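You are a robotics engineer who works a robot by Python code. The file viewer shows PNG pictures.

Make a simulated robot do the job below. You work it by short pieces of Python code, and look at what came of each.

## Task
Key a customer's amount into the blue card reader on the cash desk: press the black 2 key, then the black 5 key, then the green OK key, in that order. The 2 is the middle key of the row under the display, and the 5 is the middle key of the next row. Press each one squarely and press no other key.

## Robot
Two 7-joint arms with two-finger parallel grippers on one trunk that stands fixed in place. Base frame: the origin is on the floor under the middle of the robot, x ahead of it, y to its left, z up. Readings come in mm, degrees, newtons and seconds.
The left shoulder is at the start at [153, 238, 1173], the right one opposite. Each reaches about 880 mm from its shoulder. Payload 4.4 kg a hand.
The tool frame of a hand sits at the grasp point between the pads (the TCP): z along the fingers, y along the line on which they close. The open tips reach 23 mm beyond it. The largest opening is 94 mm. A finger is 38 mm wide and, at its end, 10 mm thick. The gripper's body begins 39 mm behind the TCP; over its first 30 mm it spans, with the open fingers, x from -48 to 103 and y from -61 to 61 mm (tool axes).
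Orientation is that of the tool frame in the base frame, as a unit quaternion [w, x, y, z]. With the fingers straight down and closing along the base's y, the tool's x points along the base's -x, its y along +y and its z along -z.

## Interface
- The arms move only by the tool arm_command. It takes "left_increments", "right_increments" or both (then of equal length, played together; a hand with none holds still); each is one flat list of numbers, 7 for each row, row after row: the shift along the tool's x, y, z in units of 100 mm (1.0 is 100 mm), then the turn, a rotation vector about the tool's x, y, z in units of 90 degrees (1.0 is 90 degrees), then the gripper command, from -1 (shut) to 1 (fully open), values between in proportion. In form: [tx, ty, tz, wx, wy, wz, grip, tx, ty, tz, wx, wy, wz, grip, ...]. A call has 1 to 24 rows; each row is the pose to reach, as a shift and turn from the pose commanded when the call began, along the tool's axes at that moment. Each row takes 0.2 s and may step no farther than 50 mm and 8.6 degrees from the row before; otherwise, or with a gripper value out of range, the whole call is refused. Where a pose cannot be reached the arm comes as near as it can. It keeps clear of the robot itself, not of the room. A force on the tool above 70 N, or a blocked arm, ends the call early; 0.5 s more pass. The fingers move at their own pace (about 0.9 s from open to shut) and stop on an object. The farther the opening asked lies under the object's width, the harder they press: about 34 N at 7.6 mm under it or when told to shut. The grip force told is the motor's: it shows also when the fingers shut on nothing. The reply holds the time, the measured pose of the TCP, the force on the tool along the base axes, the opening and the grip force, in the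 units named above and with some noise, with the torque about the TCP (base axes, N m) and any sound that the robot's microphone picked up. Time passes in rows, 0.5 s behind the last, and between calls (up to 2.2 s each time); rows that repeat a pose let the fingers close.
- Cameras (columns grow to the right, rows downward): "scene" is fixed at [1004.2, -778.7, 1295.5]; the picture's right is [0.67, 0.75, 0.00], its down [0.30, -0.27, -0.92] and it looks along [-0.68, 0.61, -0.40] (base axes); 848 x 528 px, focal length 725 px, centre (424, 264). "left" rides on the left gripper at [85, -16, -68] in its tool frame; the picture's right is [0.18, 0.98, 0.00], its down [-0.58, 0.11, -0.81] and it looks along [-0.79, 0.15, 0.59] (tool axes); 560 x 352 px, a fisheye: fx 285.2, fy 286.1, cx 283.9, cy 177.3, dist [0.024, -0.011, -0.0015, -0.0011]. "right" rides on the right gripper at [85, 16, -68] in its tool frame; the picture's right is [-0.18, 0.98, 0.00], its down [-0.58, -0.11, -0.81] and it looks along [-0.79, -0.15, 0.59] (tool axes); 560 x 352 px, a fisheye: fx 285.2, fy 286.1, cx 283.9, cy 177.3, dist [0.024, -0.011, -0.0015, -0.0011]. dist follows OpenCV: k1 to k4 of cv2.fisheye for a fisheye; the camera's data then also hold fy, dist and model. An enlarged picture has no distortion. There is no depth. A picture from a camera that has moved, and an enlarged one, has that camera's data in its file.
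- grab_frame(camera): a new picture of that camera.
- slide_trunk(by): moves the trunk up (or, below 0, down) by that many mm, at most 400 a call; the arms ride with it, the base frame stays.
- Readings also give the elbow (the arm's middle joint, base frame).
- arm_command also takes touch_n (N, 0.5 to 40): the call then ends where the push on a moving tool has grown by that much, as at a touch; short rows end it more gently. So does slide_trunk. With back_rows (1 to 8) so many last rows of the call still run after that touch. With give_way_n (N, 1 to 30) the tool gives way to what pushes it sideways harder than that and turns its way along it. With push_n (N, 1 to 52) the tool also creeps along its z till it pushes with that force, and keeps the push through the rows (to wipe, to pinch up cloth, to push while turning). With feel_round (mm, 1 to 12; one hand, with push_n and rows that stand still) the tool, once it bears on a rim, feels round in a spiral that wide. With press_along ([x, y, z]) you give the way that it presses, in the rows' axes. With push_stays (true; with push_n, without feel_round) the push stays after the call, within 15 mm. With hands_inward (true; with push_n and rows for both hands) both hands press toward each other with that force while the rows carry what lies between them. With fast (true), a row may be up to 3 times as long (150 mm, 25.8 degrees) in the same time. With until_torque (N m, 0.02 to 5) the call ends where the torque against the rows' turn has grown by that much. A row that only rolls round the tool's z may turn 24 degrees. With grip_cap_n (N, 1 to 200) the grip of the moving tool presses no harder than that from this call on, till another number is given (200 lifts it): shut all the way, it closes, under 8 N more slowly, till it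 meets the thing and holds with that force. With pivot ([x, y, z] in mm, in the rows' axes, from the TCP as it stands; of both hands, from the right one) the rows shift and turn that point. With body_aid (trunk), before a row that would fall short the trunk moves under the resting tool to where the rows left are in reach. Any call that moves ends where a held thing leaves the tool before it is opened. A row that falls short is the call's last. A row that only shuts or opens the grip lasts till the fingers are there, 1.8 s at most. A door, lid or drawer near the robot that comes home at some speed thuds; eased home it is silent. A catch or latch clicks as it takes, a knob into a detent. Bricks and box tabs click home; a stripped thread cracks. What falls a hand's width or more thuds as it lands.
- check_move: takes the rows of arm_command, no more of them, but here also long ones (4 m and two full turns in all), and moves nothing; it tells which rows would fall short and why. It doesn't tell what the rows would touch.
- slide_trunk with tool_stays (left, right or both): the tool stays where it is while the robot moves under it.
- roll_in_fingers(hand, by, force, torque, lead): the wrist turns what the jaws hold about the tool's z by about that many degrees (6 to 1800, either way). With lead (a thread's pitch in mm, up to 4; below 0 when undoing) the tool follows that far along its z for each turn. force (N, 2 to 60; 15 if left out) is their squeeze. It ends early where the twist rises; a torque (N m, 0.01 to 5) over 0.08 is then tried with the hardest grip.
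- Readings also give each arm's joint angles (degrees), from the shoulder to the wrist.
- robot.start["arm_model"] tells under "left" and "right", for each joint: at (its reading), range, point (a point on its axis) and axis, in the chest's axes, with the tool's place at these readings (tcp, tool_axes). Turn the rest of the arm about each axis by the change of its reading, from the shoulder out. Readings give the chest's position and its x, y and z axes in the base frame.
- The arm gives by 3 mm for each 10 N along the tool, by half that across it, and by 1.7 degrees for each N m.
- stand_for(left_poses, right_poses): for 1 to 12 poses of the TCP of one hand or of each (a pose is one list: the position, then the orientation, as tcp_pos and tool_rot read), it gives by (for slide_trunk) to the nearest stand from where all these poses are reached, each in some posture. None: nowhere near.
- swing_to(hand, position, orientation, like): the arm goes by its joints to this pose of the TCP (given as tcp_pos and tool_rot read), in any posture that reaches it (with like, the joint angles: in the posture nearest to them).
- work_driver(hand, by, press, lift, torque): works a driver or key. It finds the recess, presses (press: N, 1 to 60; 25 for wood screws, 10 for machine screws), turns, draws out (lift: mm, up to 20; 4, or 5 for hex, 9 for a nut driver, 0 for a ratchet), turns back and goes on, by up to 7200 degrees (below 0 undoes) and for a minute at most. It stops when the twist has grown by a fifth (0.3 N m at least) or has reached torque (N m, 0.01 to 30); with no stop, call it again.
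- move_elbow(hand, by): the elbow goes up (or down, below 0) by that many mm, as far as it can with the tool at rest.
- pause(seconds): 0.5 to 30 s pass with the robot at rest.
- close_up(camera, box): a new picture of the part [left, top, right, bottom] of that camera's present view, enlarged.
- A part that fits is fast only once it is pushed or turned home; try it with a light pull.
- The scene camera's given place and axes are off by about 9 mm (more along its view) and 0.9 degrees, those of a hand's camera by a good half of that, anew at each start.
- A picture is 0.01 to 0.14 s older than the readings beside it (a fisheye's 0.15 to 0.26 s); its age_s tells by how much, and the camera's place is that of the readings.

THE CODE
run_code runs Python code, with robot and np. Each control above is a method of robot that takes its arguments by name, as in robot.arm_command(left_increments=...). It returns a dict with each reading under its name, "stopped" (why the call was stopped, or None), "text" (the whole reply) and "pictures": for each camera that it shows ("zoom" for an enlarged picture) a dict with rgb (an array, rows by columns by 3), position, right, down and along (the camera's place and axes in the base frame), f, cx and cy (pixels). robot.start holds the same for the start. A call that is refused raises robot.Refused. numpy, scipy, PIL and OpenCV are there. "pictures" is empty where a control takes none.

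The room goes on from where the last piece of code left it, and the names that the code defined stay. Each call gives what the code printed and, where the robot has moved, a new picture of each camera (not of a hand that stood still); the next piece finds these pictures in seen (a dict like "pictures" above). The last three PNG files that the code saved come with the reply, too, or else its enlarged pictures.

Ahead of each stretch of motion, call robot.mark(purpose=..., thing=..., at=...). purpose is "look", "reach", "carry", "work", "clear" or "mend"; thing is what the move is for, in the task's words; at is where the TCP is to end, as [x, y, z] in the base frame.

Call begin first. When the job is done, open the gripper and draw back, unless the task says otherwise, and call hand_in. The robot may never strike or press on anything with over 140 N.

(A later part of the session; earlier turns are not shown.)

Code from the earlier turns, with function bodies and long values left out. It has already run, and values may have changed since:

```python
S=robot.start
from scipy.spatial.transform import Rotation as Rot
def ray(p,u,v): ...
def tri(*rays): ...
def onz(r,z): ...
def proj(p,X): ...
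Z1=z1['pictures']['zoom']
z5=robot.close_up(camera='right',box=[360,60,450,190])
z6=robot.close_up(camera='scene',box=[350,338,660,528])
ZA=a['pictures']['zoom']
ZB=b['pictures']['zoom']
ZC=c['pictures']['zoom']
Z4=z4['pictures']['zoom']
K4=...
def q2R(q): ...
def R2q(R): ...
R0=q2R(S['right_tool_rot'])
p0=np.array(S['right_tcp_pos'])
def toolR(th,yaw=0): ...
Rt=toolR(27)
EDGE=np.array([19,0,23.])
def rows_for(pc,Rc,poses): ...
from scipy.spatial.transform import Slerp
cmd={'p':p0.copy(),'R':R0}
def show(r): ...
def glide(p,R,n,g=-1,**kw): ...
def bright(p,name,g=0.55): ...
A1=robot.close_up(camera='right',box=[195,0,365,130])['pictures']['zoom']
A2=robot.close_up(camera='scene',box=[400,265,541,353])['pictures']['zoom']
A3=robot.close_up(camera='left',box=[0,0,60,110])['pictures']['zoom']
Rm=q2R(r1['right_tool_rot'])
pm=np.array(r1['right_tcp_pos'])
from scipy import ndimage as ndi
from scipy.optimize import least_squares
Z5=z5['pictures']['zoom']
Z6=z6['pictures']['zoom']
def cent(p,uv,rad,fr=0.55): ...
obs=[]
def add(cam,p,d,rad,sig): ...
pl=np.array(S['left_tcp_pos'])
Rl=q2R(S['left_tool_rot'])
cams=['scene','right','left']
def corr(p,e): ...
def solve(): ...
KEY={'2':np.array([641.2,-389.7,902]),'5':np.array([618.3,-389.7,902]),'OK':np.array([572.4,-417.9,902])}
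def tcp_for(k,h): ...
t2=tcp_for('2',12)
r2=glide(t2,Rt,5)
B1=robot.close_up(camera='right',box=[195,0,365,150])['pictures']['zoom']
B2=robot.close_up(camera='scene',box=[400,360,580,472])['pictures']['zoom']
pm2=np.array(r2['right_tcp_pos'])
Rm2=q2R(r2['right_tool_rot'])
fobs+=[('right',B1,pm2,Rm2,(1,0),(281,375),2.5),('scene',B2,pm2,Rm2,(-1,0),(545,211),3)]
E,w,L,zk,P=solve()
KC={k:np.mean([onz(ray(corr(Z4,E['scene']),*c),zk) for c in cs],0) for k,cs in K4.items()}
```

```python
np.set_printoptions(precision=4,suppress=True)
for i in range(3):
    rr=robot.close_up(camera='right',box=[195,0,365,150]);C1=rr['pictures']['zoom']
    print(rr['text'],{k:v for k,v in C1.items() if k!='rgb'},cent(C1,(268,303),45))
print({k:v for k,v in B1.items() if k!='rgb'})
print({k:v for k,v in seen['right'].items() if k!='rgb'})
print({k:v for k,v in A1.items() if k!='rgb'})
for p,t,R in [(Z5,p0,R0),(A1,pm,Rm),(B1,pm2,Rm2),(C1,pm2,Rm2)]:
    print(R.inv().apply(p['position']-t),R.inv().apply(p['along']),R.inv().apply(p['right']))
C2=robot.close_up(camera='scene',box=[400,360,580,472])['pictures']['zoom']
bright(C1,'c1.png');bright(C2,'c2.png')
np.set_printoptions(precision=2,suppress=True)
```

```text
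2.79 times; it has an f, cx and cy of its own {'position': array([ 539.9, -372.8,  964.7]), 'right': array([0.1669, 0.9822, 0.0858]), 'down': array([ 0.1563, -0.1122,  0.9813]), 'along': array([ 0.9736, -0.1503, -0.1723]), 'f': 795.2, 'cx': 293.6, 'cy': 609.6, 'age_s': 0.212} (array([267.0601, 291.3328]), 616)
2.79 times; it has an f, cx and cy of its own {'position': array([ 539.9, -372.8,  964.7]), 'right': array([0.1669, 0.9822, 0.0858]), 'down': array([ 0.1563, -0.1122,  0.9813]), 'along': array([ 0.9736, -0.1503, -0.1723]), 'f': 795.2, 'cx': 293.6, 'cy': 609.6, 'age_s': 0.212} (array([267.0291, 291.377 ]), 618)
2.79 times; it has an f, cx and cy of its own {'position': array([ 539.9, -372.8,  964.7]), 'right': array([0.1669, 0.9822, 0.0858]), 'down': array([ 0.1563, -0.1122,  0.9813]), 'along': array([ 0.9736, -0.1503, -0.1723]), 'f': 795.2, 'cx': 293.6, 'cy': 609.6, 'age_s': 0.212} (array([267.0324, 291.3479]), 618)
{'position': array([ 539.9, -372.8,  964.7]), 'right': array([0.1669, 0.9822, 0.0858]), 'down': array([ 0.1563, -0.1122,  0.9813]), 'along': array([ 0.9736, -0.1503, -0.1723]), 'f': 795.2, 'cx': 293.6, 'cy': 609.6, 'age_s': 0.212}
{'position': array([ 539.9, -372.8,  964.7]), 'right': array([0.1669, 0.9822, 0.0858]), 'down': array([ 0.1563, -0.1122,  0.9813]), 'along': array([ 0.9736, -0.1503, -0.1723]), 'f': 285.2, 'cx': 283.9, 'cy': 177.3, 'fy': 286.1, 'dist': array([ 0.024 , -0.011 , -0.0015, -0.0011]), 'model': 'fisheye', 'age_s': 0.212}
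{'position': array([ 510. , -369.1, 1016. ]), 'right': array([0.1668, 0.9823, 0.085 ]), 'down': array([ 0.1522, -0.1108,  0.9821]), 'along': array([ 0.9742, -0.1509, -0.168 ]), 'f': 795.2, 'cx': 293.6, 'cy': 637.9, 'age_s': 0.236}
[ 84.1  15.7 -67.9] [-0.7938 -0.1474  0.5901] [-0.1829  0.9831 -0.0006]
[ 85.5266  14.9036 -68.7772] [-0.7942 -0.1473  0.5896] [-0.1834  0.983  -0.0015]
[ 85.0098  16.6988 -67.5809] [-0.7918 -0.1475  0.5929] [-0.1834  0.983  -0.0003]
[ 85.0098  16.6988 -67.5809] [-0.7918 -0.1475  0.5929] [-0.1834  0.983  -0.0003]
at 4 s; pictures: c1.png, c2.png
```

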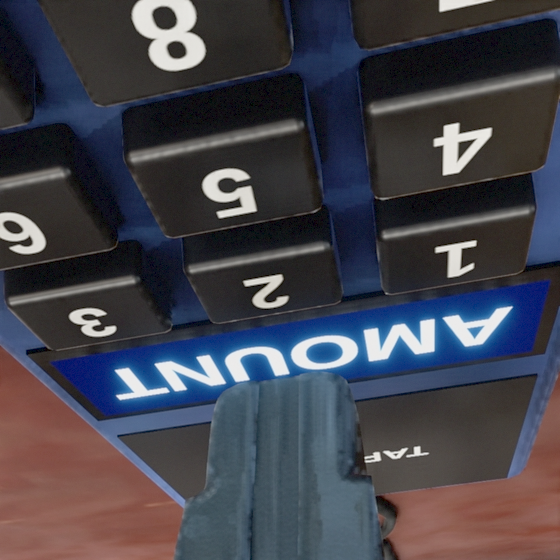

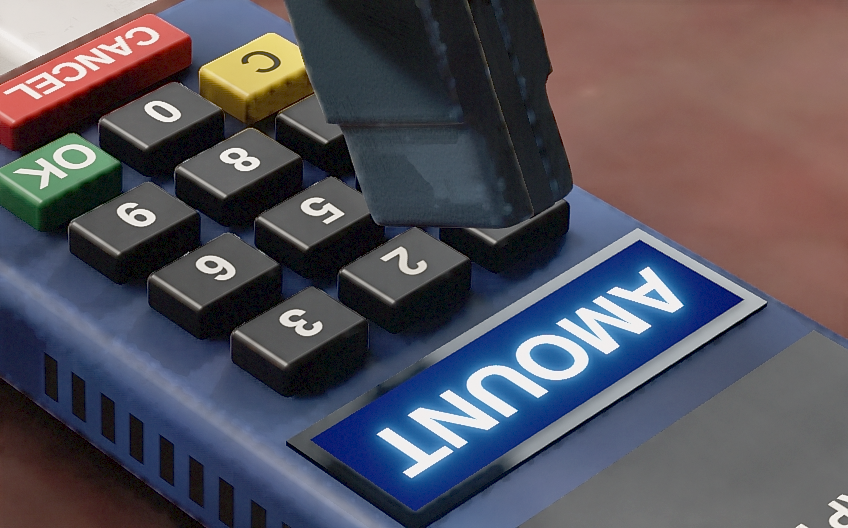

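```python
def press(gap,up=16,touch=8):
    ds=list(np.linspace(0,gap-2,4)[1:])+list(gap-2+1.5*np.arange(1,9))
    ds+=[ds[-1]-up/2,ds[-1]-up]
    poses=[(cmd['p']-[0,0,d],cmd['R'],-1) for d in ds]
    r=robot.arm_command(right_increments=rows_for(cmd['p'],cmd['R'],poses),touch_n=touch,back_rows=2)
    cmd['p']=np.array([cmd['p'][0],cmd['p'][1],r['right_tcp_pos'][2]])
    return r
robot.mark(purpose='work',thing='black 2 key of the blue card reader',at=[float(x) for x in tcp_for('2',-4)])
r3=press(12);print(r3['text'])
D1=robot.close_up(camera='right',box=[195,0,365,150])['pictures']['zoom']
D2=robot.close_up(camera='scene',box=[400,360,580,472])['pictures']['zoom']
bright(D1,'d1.png');bright(D2,'d2.png')
```

```text
time_s: 7.9
left_tcp_pos: [609.0, -2.6, 1090.7]
left_tool_rot: [-0.001, 0.0, 1.0, 0.0]
left_contact_force: [-0.2, -0.5, 0.1]
left_moment: [0.01, -0.01, 0.01]
left_opening: 93.8
left_grip_force: 0.1
left_joint angles: [90.8, 32.0, -45.1, 97.6, 80.7, -115.2, 78.8]
left_elbow: [516.2, 304.1, 1112.7]
right_tcp_pos: [646.0, -389.9, 942.9]
right_tool_rot: [0.232, 0.002, 0.973, 0.001]
right_contact_force: [-0.5, -0.3, -1.1]
right_moment: [0.0, 0.03, 0.03]
right_opening: 0.0
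right_grip_force: 26.5
right_joint angles: [55.0, 84.9, -46.0, 111.4, 65.0, -61.1, 47.2]
right_elbow: [291.7, -584.6, 1144.4]
right joints allow a turn about the tool's z of: [190.0, -220.0]
a touch in row 11; it went on from row 12
trunk travel left (down, up): [-173.0, 215.0]
chest position: [107.4, 0.6, 1163.6]
chest axes: [[0.9555, 0.0, -0.295], [0.0, 1.0, 0.0], [0.295, 0.0, 0.9555]]
heard: click
at 8 s; pictures: scene, d1.png, d2.png
```

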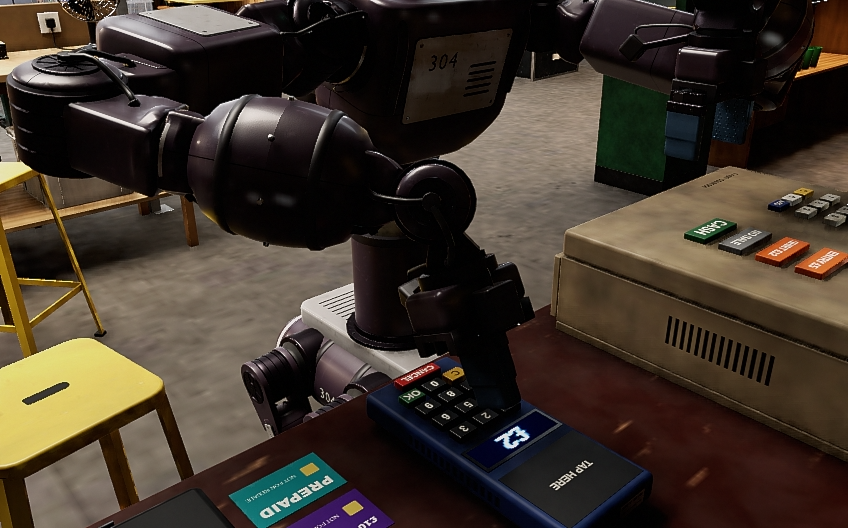

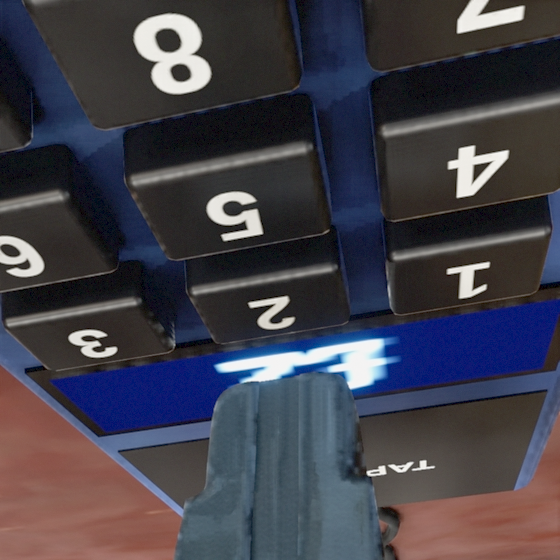

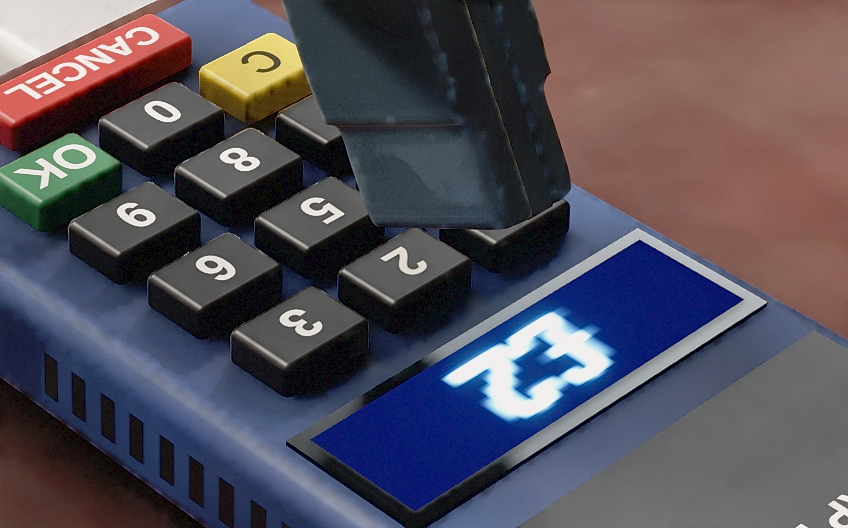

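```python
t=tcp_for('5',10)+[-0.5,0,0]
robot.mark(purpose='reach',thing='black 5 key of the blue card reader',at=[float(x) for x in t])
r4=glide(t,Rt,3);print(t);show(r4)
err=np.array(r4['right_tcp_pos'])-t
if np.abs(err).max()<2:
    robot.mark(purpose='work',thing='black 5 key of the blue card reader',at=[float(x) for x in t-[0,0,14]])
    r5=press(10);print(r5['text'])
D2=robot.close_up(camera='scene',box=[385,355,580,476])['pictures']['zoom']
D1=robot.close_up(camera='right',box=[175,0,385,150])['pictures']['zoom']
bright(D1,'e1.png');bright(D2,'e2.png')
```

```text
[ 623.09 -390.    941.12]
{'stopped': None, 'time_s': 8.9, 'right_tcp_pos': [623.2, -389.8, 941.7], 'right_tool_rot': [0.233, 0.001, 0.973, 0.001], 'right_contact_force': [0.6, -0.2, 0.2], 'right_moment': [0.0, 0.03, 0.02], 'right_opening': 0.0, 'right_grip_force': 26.5, 'right_joint angles': [52.4, 87.9, -45.4, 115.6, 64.2, -59.6, 49.8], 'right_elbow': [280.0, -593.7, 1154.7], 'chest position': [107.3, 0.6, 1163.6]}
time_s: 12.5
left_tcp_pos: [609.0, -2.6, 1090.6]
left_tool_rot: [-0.001, 0.0, 1.0, 0.0]
left_contact_force: [0.4, 0.6, -0.3]
left_moment: [0.03, 0.01, 0.0]
left_opening: 93.8
left_grip_force: 0.0
left_joint angles: [90.8, 32.0, -45.1, 97.6, 80.7, -115.2, 78.8]
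left_elbow: [517.0, 298.6, 1109.4]
right_tcp_pos: [623.5, -391.5, 942.3]
right_tool_rot: [0.233, 0.001, 0.973, 0.001]
right_contact_force: [-0.4, 0.3, 0.1]
right_moment: [0.02, 0.0, -0.02]
right_opening: 0.0
right_grip_force: 26.4
right_joint angles: [52.2, 87.9, -45.0, 115.6, 64.4, -59.8, 49.6]
right_elbow: [279.9, -592.4, 1156.8]
right joints allow a turn about the tool's z of: [190.0, -220.0]
a touch in row 11; it went on from row 12
trunk travel left (down, up): [-173.0, 215.0]
chest position: [107.4, 0.6, 1163.6]
chest axes: [[0.9555, 0.0, -0.2951], [0.0, 1.0, 0.0], [0.2951, 0.0, 0.9555]]
heard: click
at 12 s; pictures: scene, right, e1.png, e2.png
```

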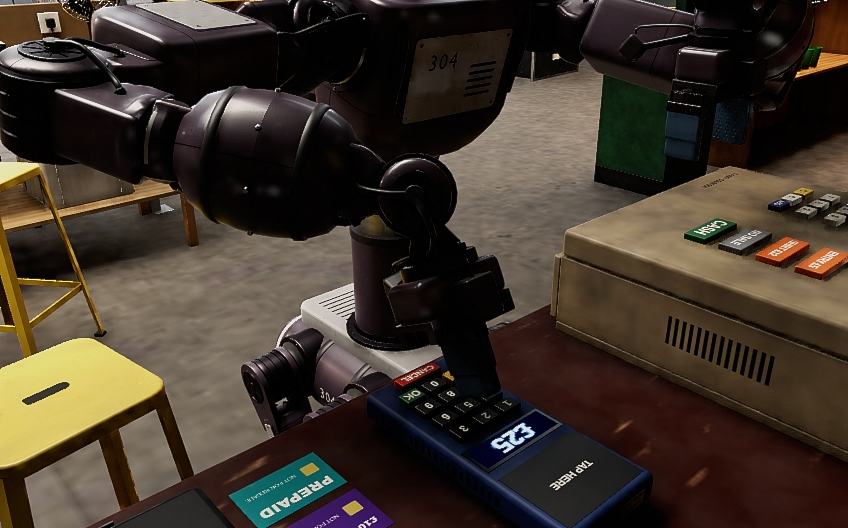

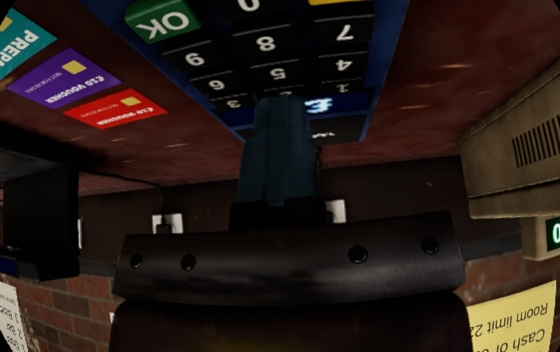

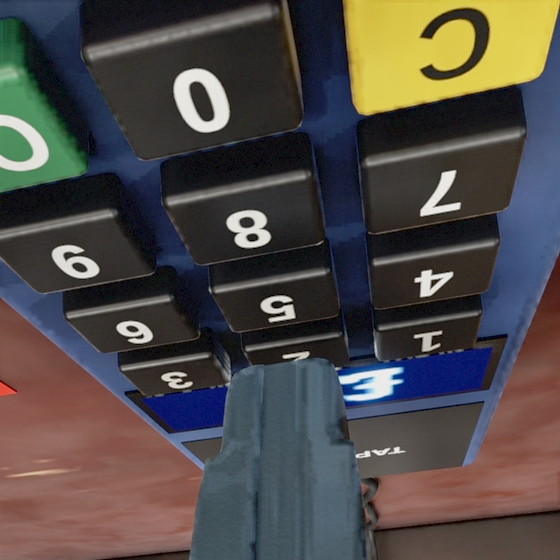

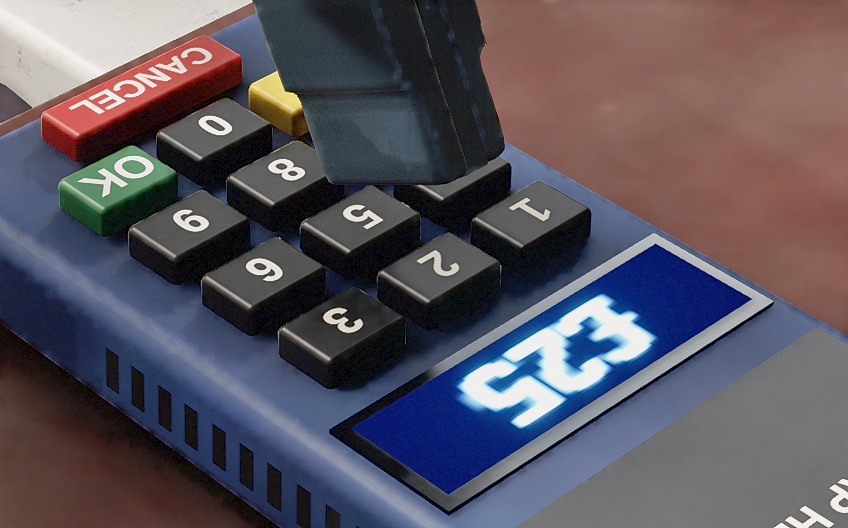

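```python
cmd['p'][1]=-391.0
t=tcp_for('OK',10)+[-0.5,0,0]
robot.mark(purpose='reach',thing='green OK key of the blue card reader',at=[float(x) for x in t])
r6=glide(t,Rt,5);print(t);show(r6)
err=np.array(r6['right_tcp_pos'])-t
if np.abs(err).max()<2:
    robot.mark(purpose='work',thing='green OK key of the blue card reader',at=[float(x) for x in t-[0,0,14]])
    r7=press(10);print(r7['text'])
D2=robot.close_up(camera='scene',box=[385,355,580,476])['pictures']['zoom']
D1=robot.close_up(camera='right',box=[175,0,385,150])['pictures']['zoom']
bright(D1,'f1.png');bright(D2,'f2.png')
```

```text
[ 577.19 -418.2   941.12]
{'stopped': None, 'time_s': 13.9, 'right_tcp_pos': [578.1, -417.6, 942.5], 'right_tool_rot': [0.233, 0.001, 0.973, 0.002], 'right_contact_force': [-0.4, -0.4, -0.7], 'right_moment': [0.0, 0.02, 0.01], 'right_opening': 0.0, 'right_grip_force': 26.8, 'right_joint angles': [45.2, 97.5, -44.1, 121.4, 65.6, -51.7, 51.2], 'right_elbow': [238.3, -605.0, 1202.5], 'chest position': [107.4, 0.6, 1163.6]}
time_s: 17.3
left_tcp_pos: [608.8, -2.5, 1090.8]
left_tool_rot: [-0.001, 0.0, 1.0, 0.0]
left_contact_force: [-0.8, 0.0, -0.2]
left_moment: [-0.01, 0.01, 0.02]
left_opening: 93.8
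left_grip_force: 0.0
left_joint angles: [90.8, 32.0, -45.1, 97.6, 80.7, -115.2, 78.8]
left_elbow: [517.0, 298.6, 1109.4]
right_tcp_pos: [577.2, -416.4, 933.1]
right_tool_rot: [0.233, 0.001, 0.973, 0.001]
right_contact_force: [-0.5, -0.9, -0.1]
right_moment: [-0.02, -0.01, 0.03]
right_opening: 0.0
right_grip_force: 26.9
right_joint angles: [44.5, 96.6, -44.2, 121.2, 64.3, -51.6, 51.7]
right_elbow: [237.0, -604.5, 1194.3]
right joints allow a turn about the tool's z of: [180.0, -220.0]
a touch in row 12; it went on from row 13
trunk travel left (down, up): [-173.0, 215.0]
chest position: [107.2, 0.7, 1163.6]
chest axes: [[0.9555, 0.0, -0.2949], [0.0, 1.0, -0.0001], [0.2949, 0.0001, 0.9555]]
heard: click
at 17 s; pictures: scene, right, f1.png, f2.png
```

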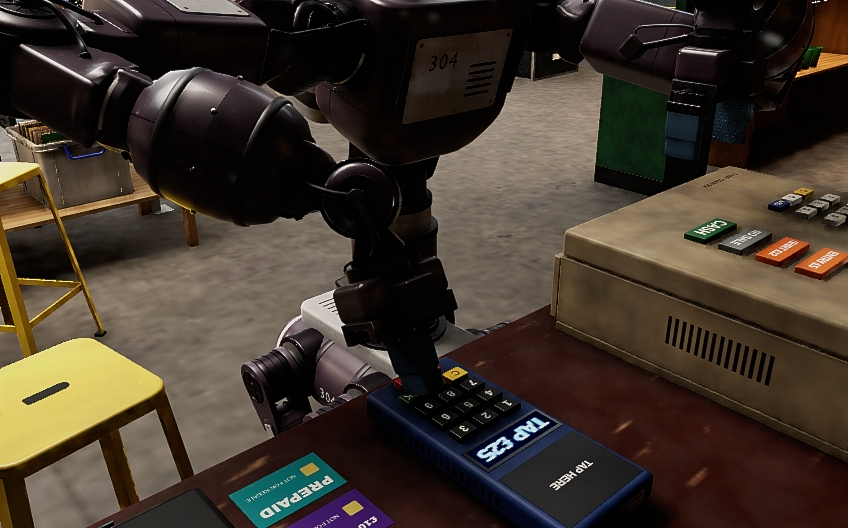

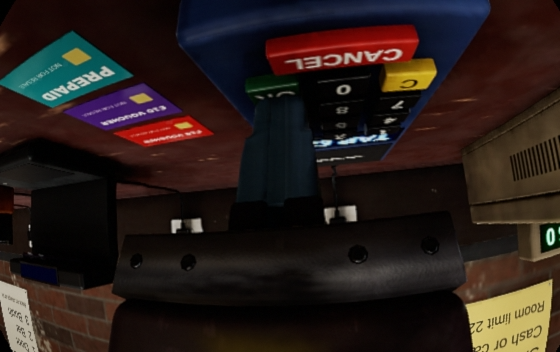

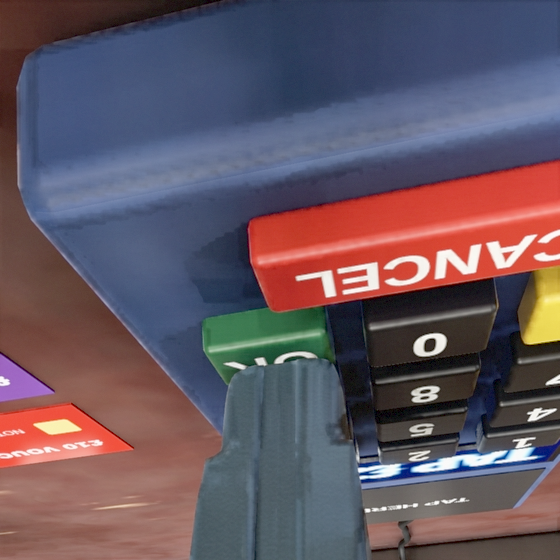

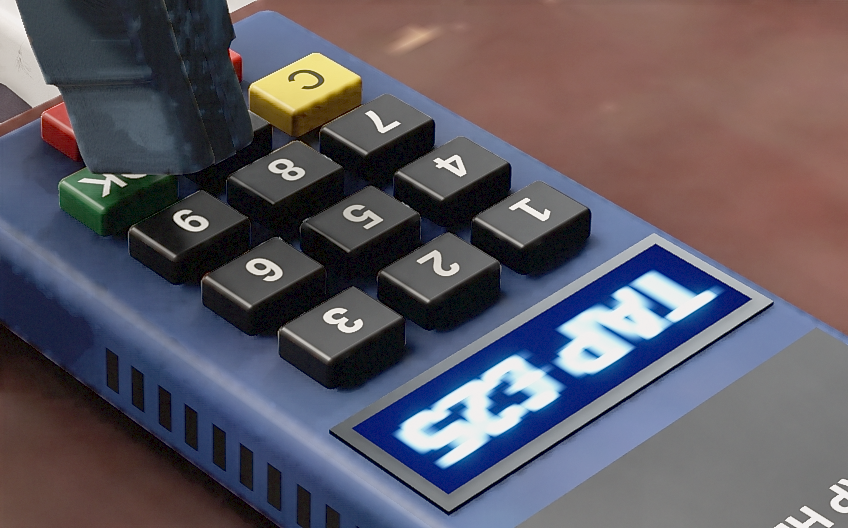

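```python
pc=np.array(r7['right_tcp_pos']);cmd['p']=pc
end=pc+[-70,-30,150];mid=pc+[0,0,90]
sl=Slerp([0,1],Rot.concatenate([Rt,toolR(12)]))
poses=[];n=8
for i in range(1,n+1):
    s=i/n;s=s*s*(3-2*s)
    poses.append(((1-s)**2*pc+2*s*(1-s)*mid+s*s*end,sl(s*s),-1 if i<3 else 1))
robot.mark(purpose='clear',thing='blue card reader',at=[float(x) for x in end])
r8=robot.arm_command(right_increments=rows_for(pc,Rt,poses));print(r8['text'])
g=robot.close_up(camera='scene',box=[350,338,660,528])
```

```text
time_s: 19.4
left_tcp_pos: [608.8, -2.6, 1090.5]
left_tool_rot: [-0.001, 0.0, 1.0, 0.0]
left_contact_force: [0.3, 0.7, -0.4]
left_moment: [0.01, 0.04, 0.04]
left_opening: 93.8
left_grip_force: 0.0
left_joint angles: [90.8, 32.0, -45.1, 97.6, 80.7, -115.2, 78.8]
left_elbow: [517.0, 298.6, 1109.4]
right_tcp_pos: [506.0, -447.4, 1084.2]
right_tool_rot: [0.105, 0.002, 0.994, -0.001]
right_contact_force: [-0.7, -0.2, 0.1]
right_moment: [0.0, 0.0, 0.0]
right_opening: 94.0
right_grip_force: 0.1
right_joint angles: [51.1, 119.6, -38.1, 124.1, 105.0, -63.3, 30.7]
right_elbow: [162.8, -580.1, 1329.9]
right joints allow a turn about the tool's z of: [160.0, -200.0]
trunk travel left (down, up): [-173.0, 215.0]
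chest position: [107.2, 0.7, 1163.6]
chest axes: [[0.9555, 0.0, -0.295], [0.0, 1.0, -0.0001], [0.295, 0.0001, 0.9555]]
at 19 s; pictures: scene, right, 041_zoom.png
```

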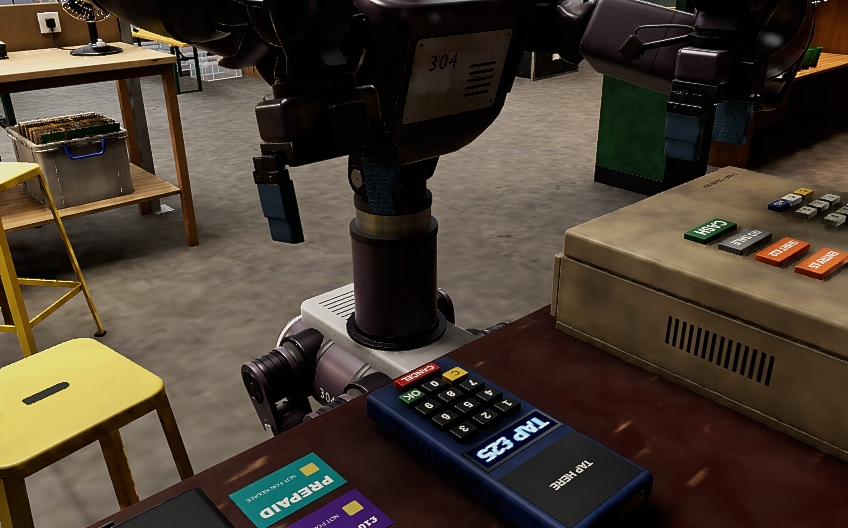

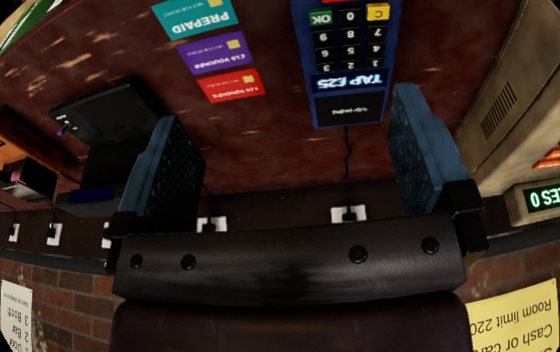

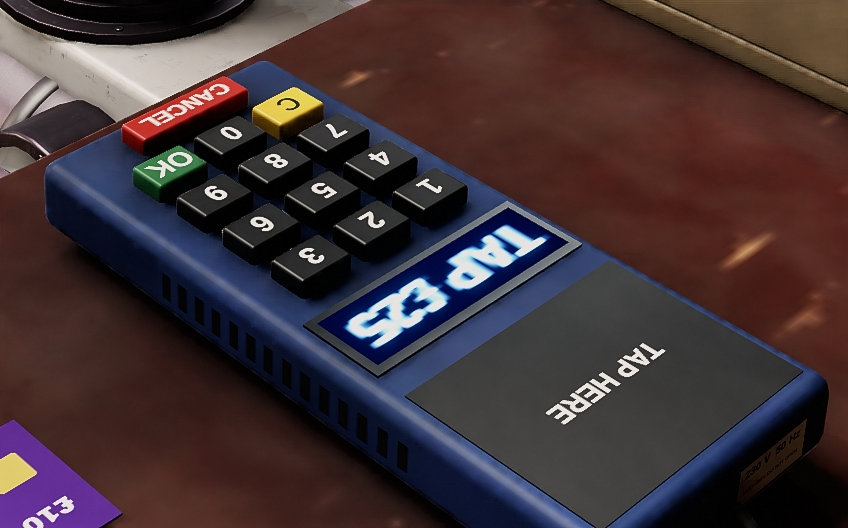

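Request:
hand_in()

```text
Handed in.
```

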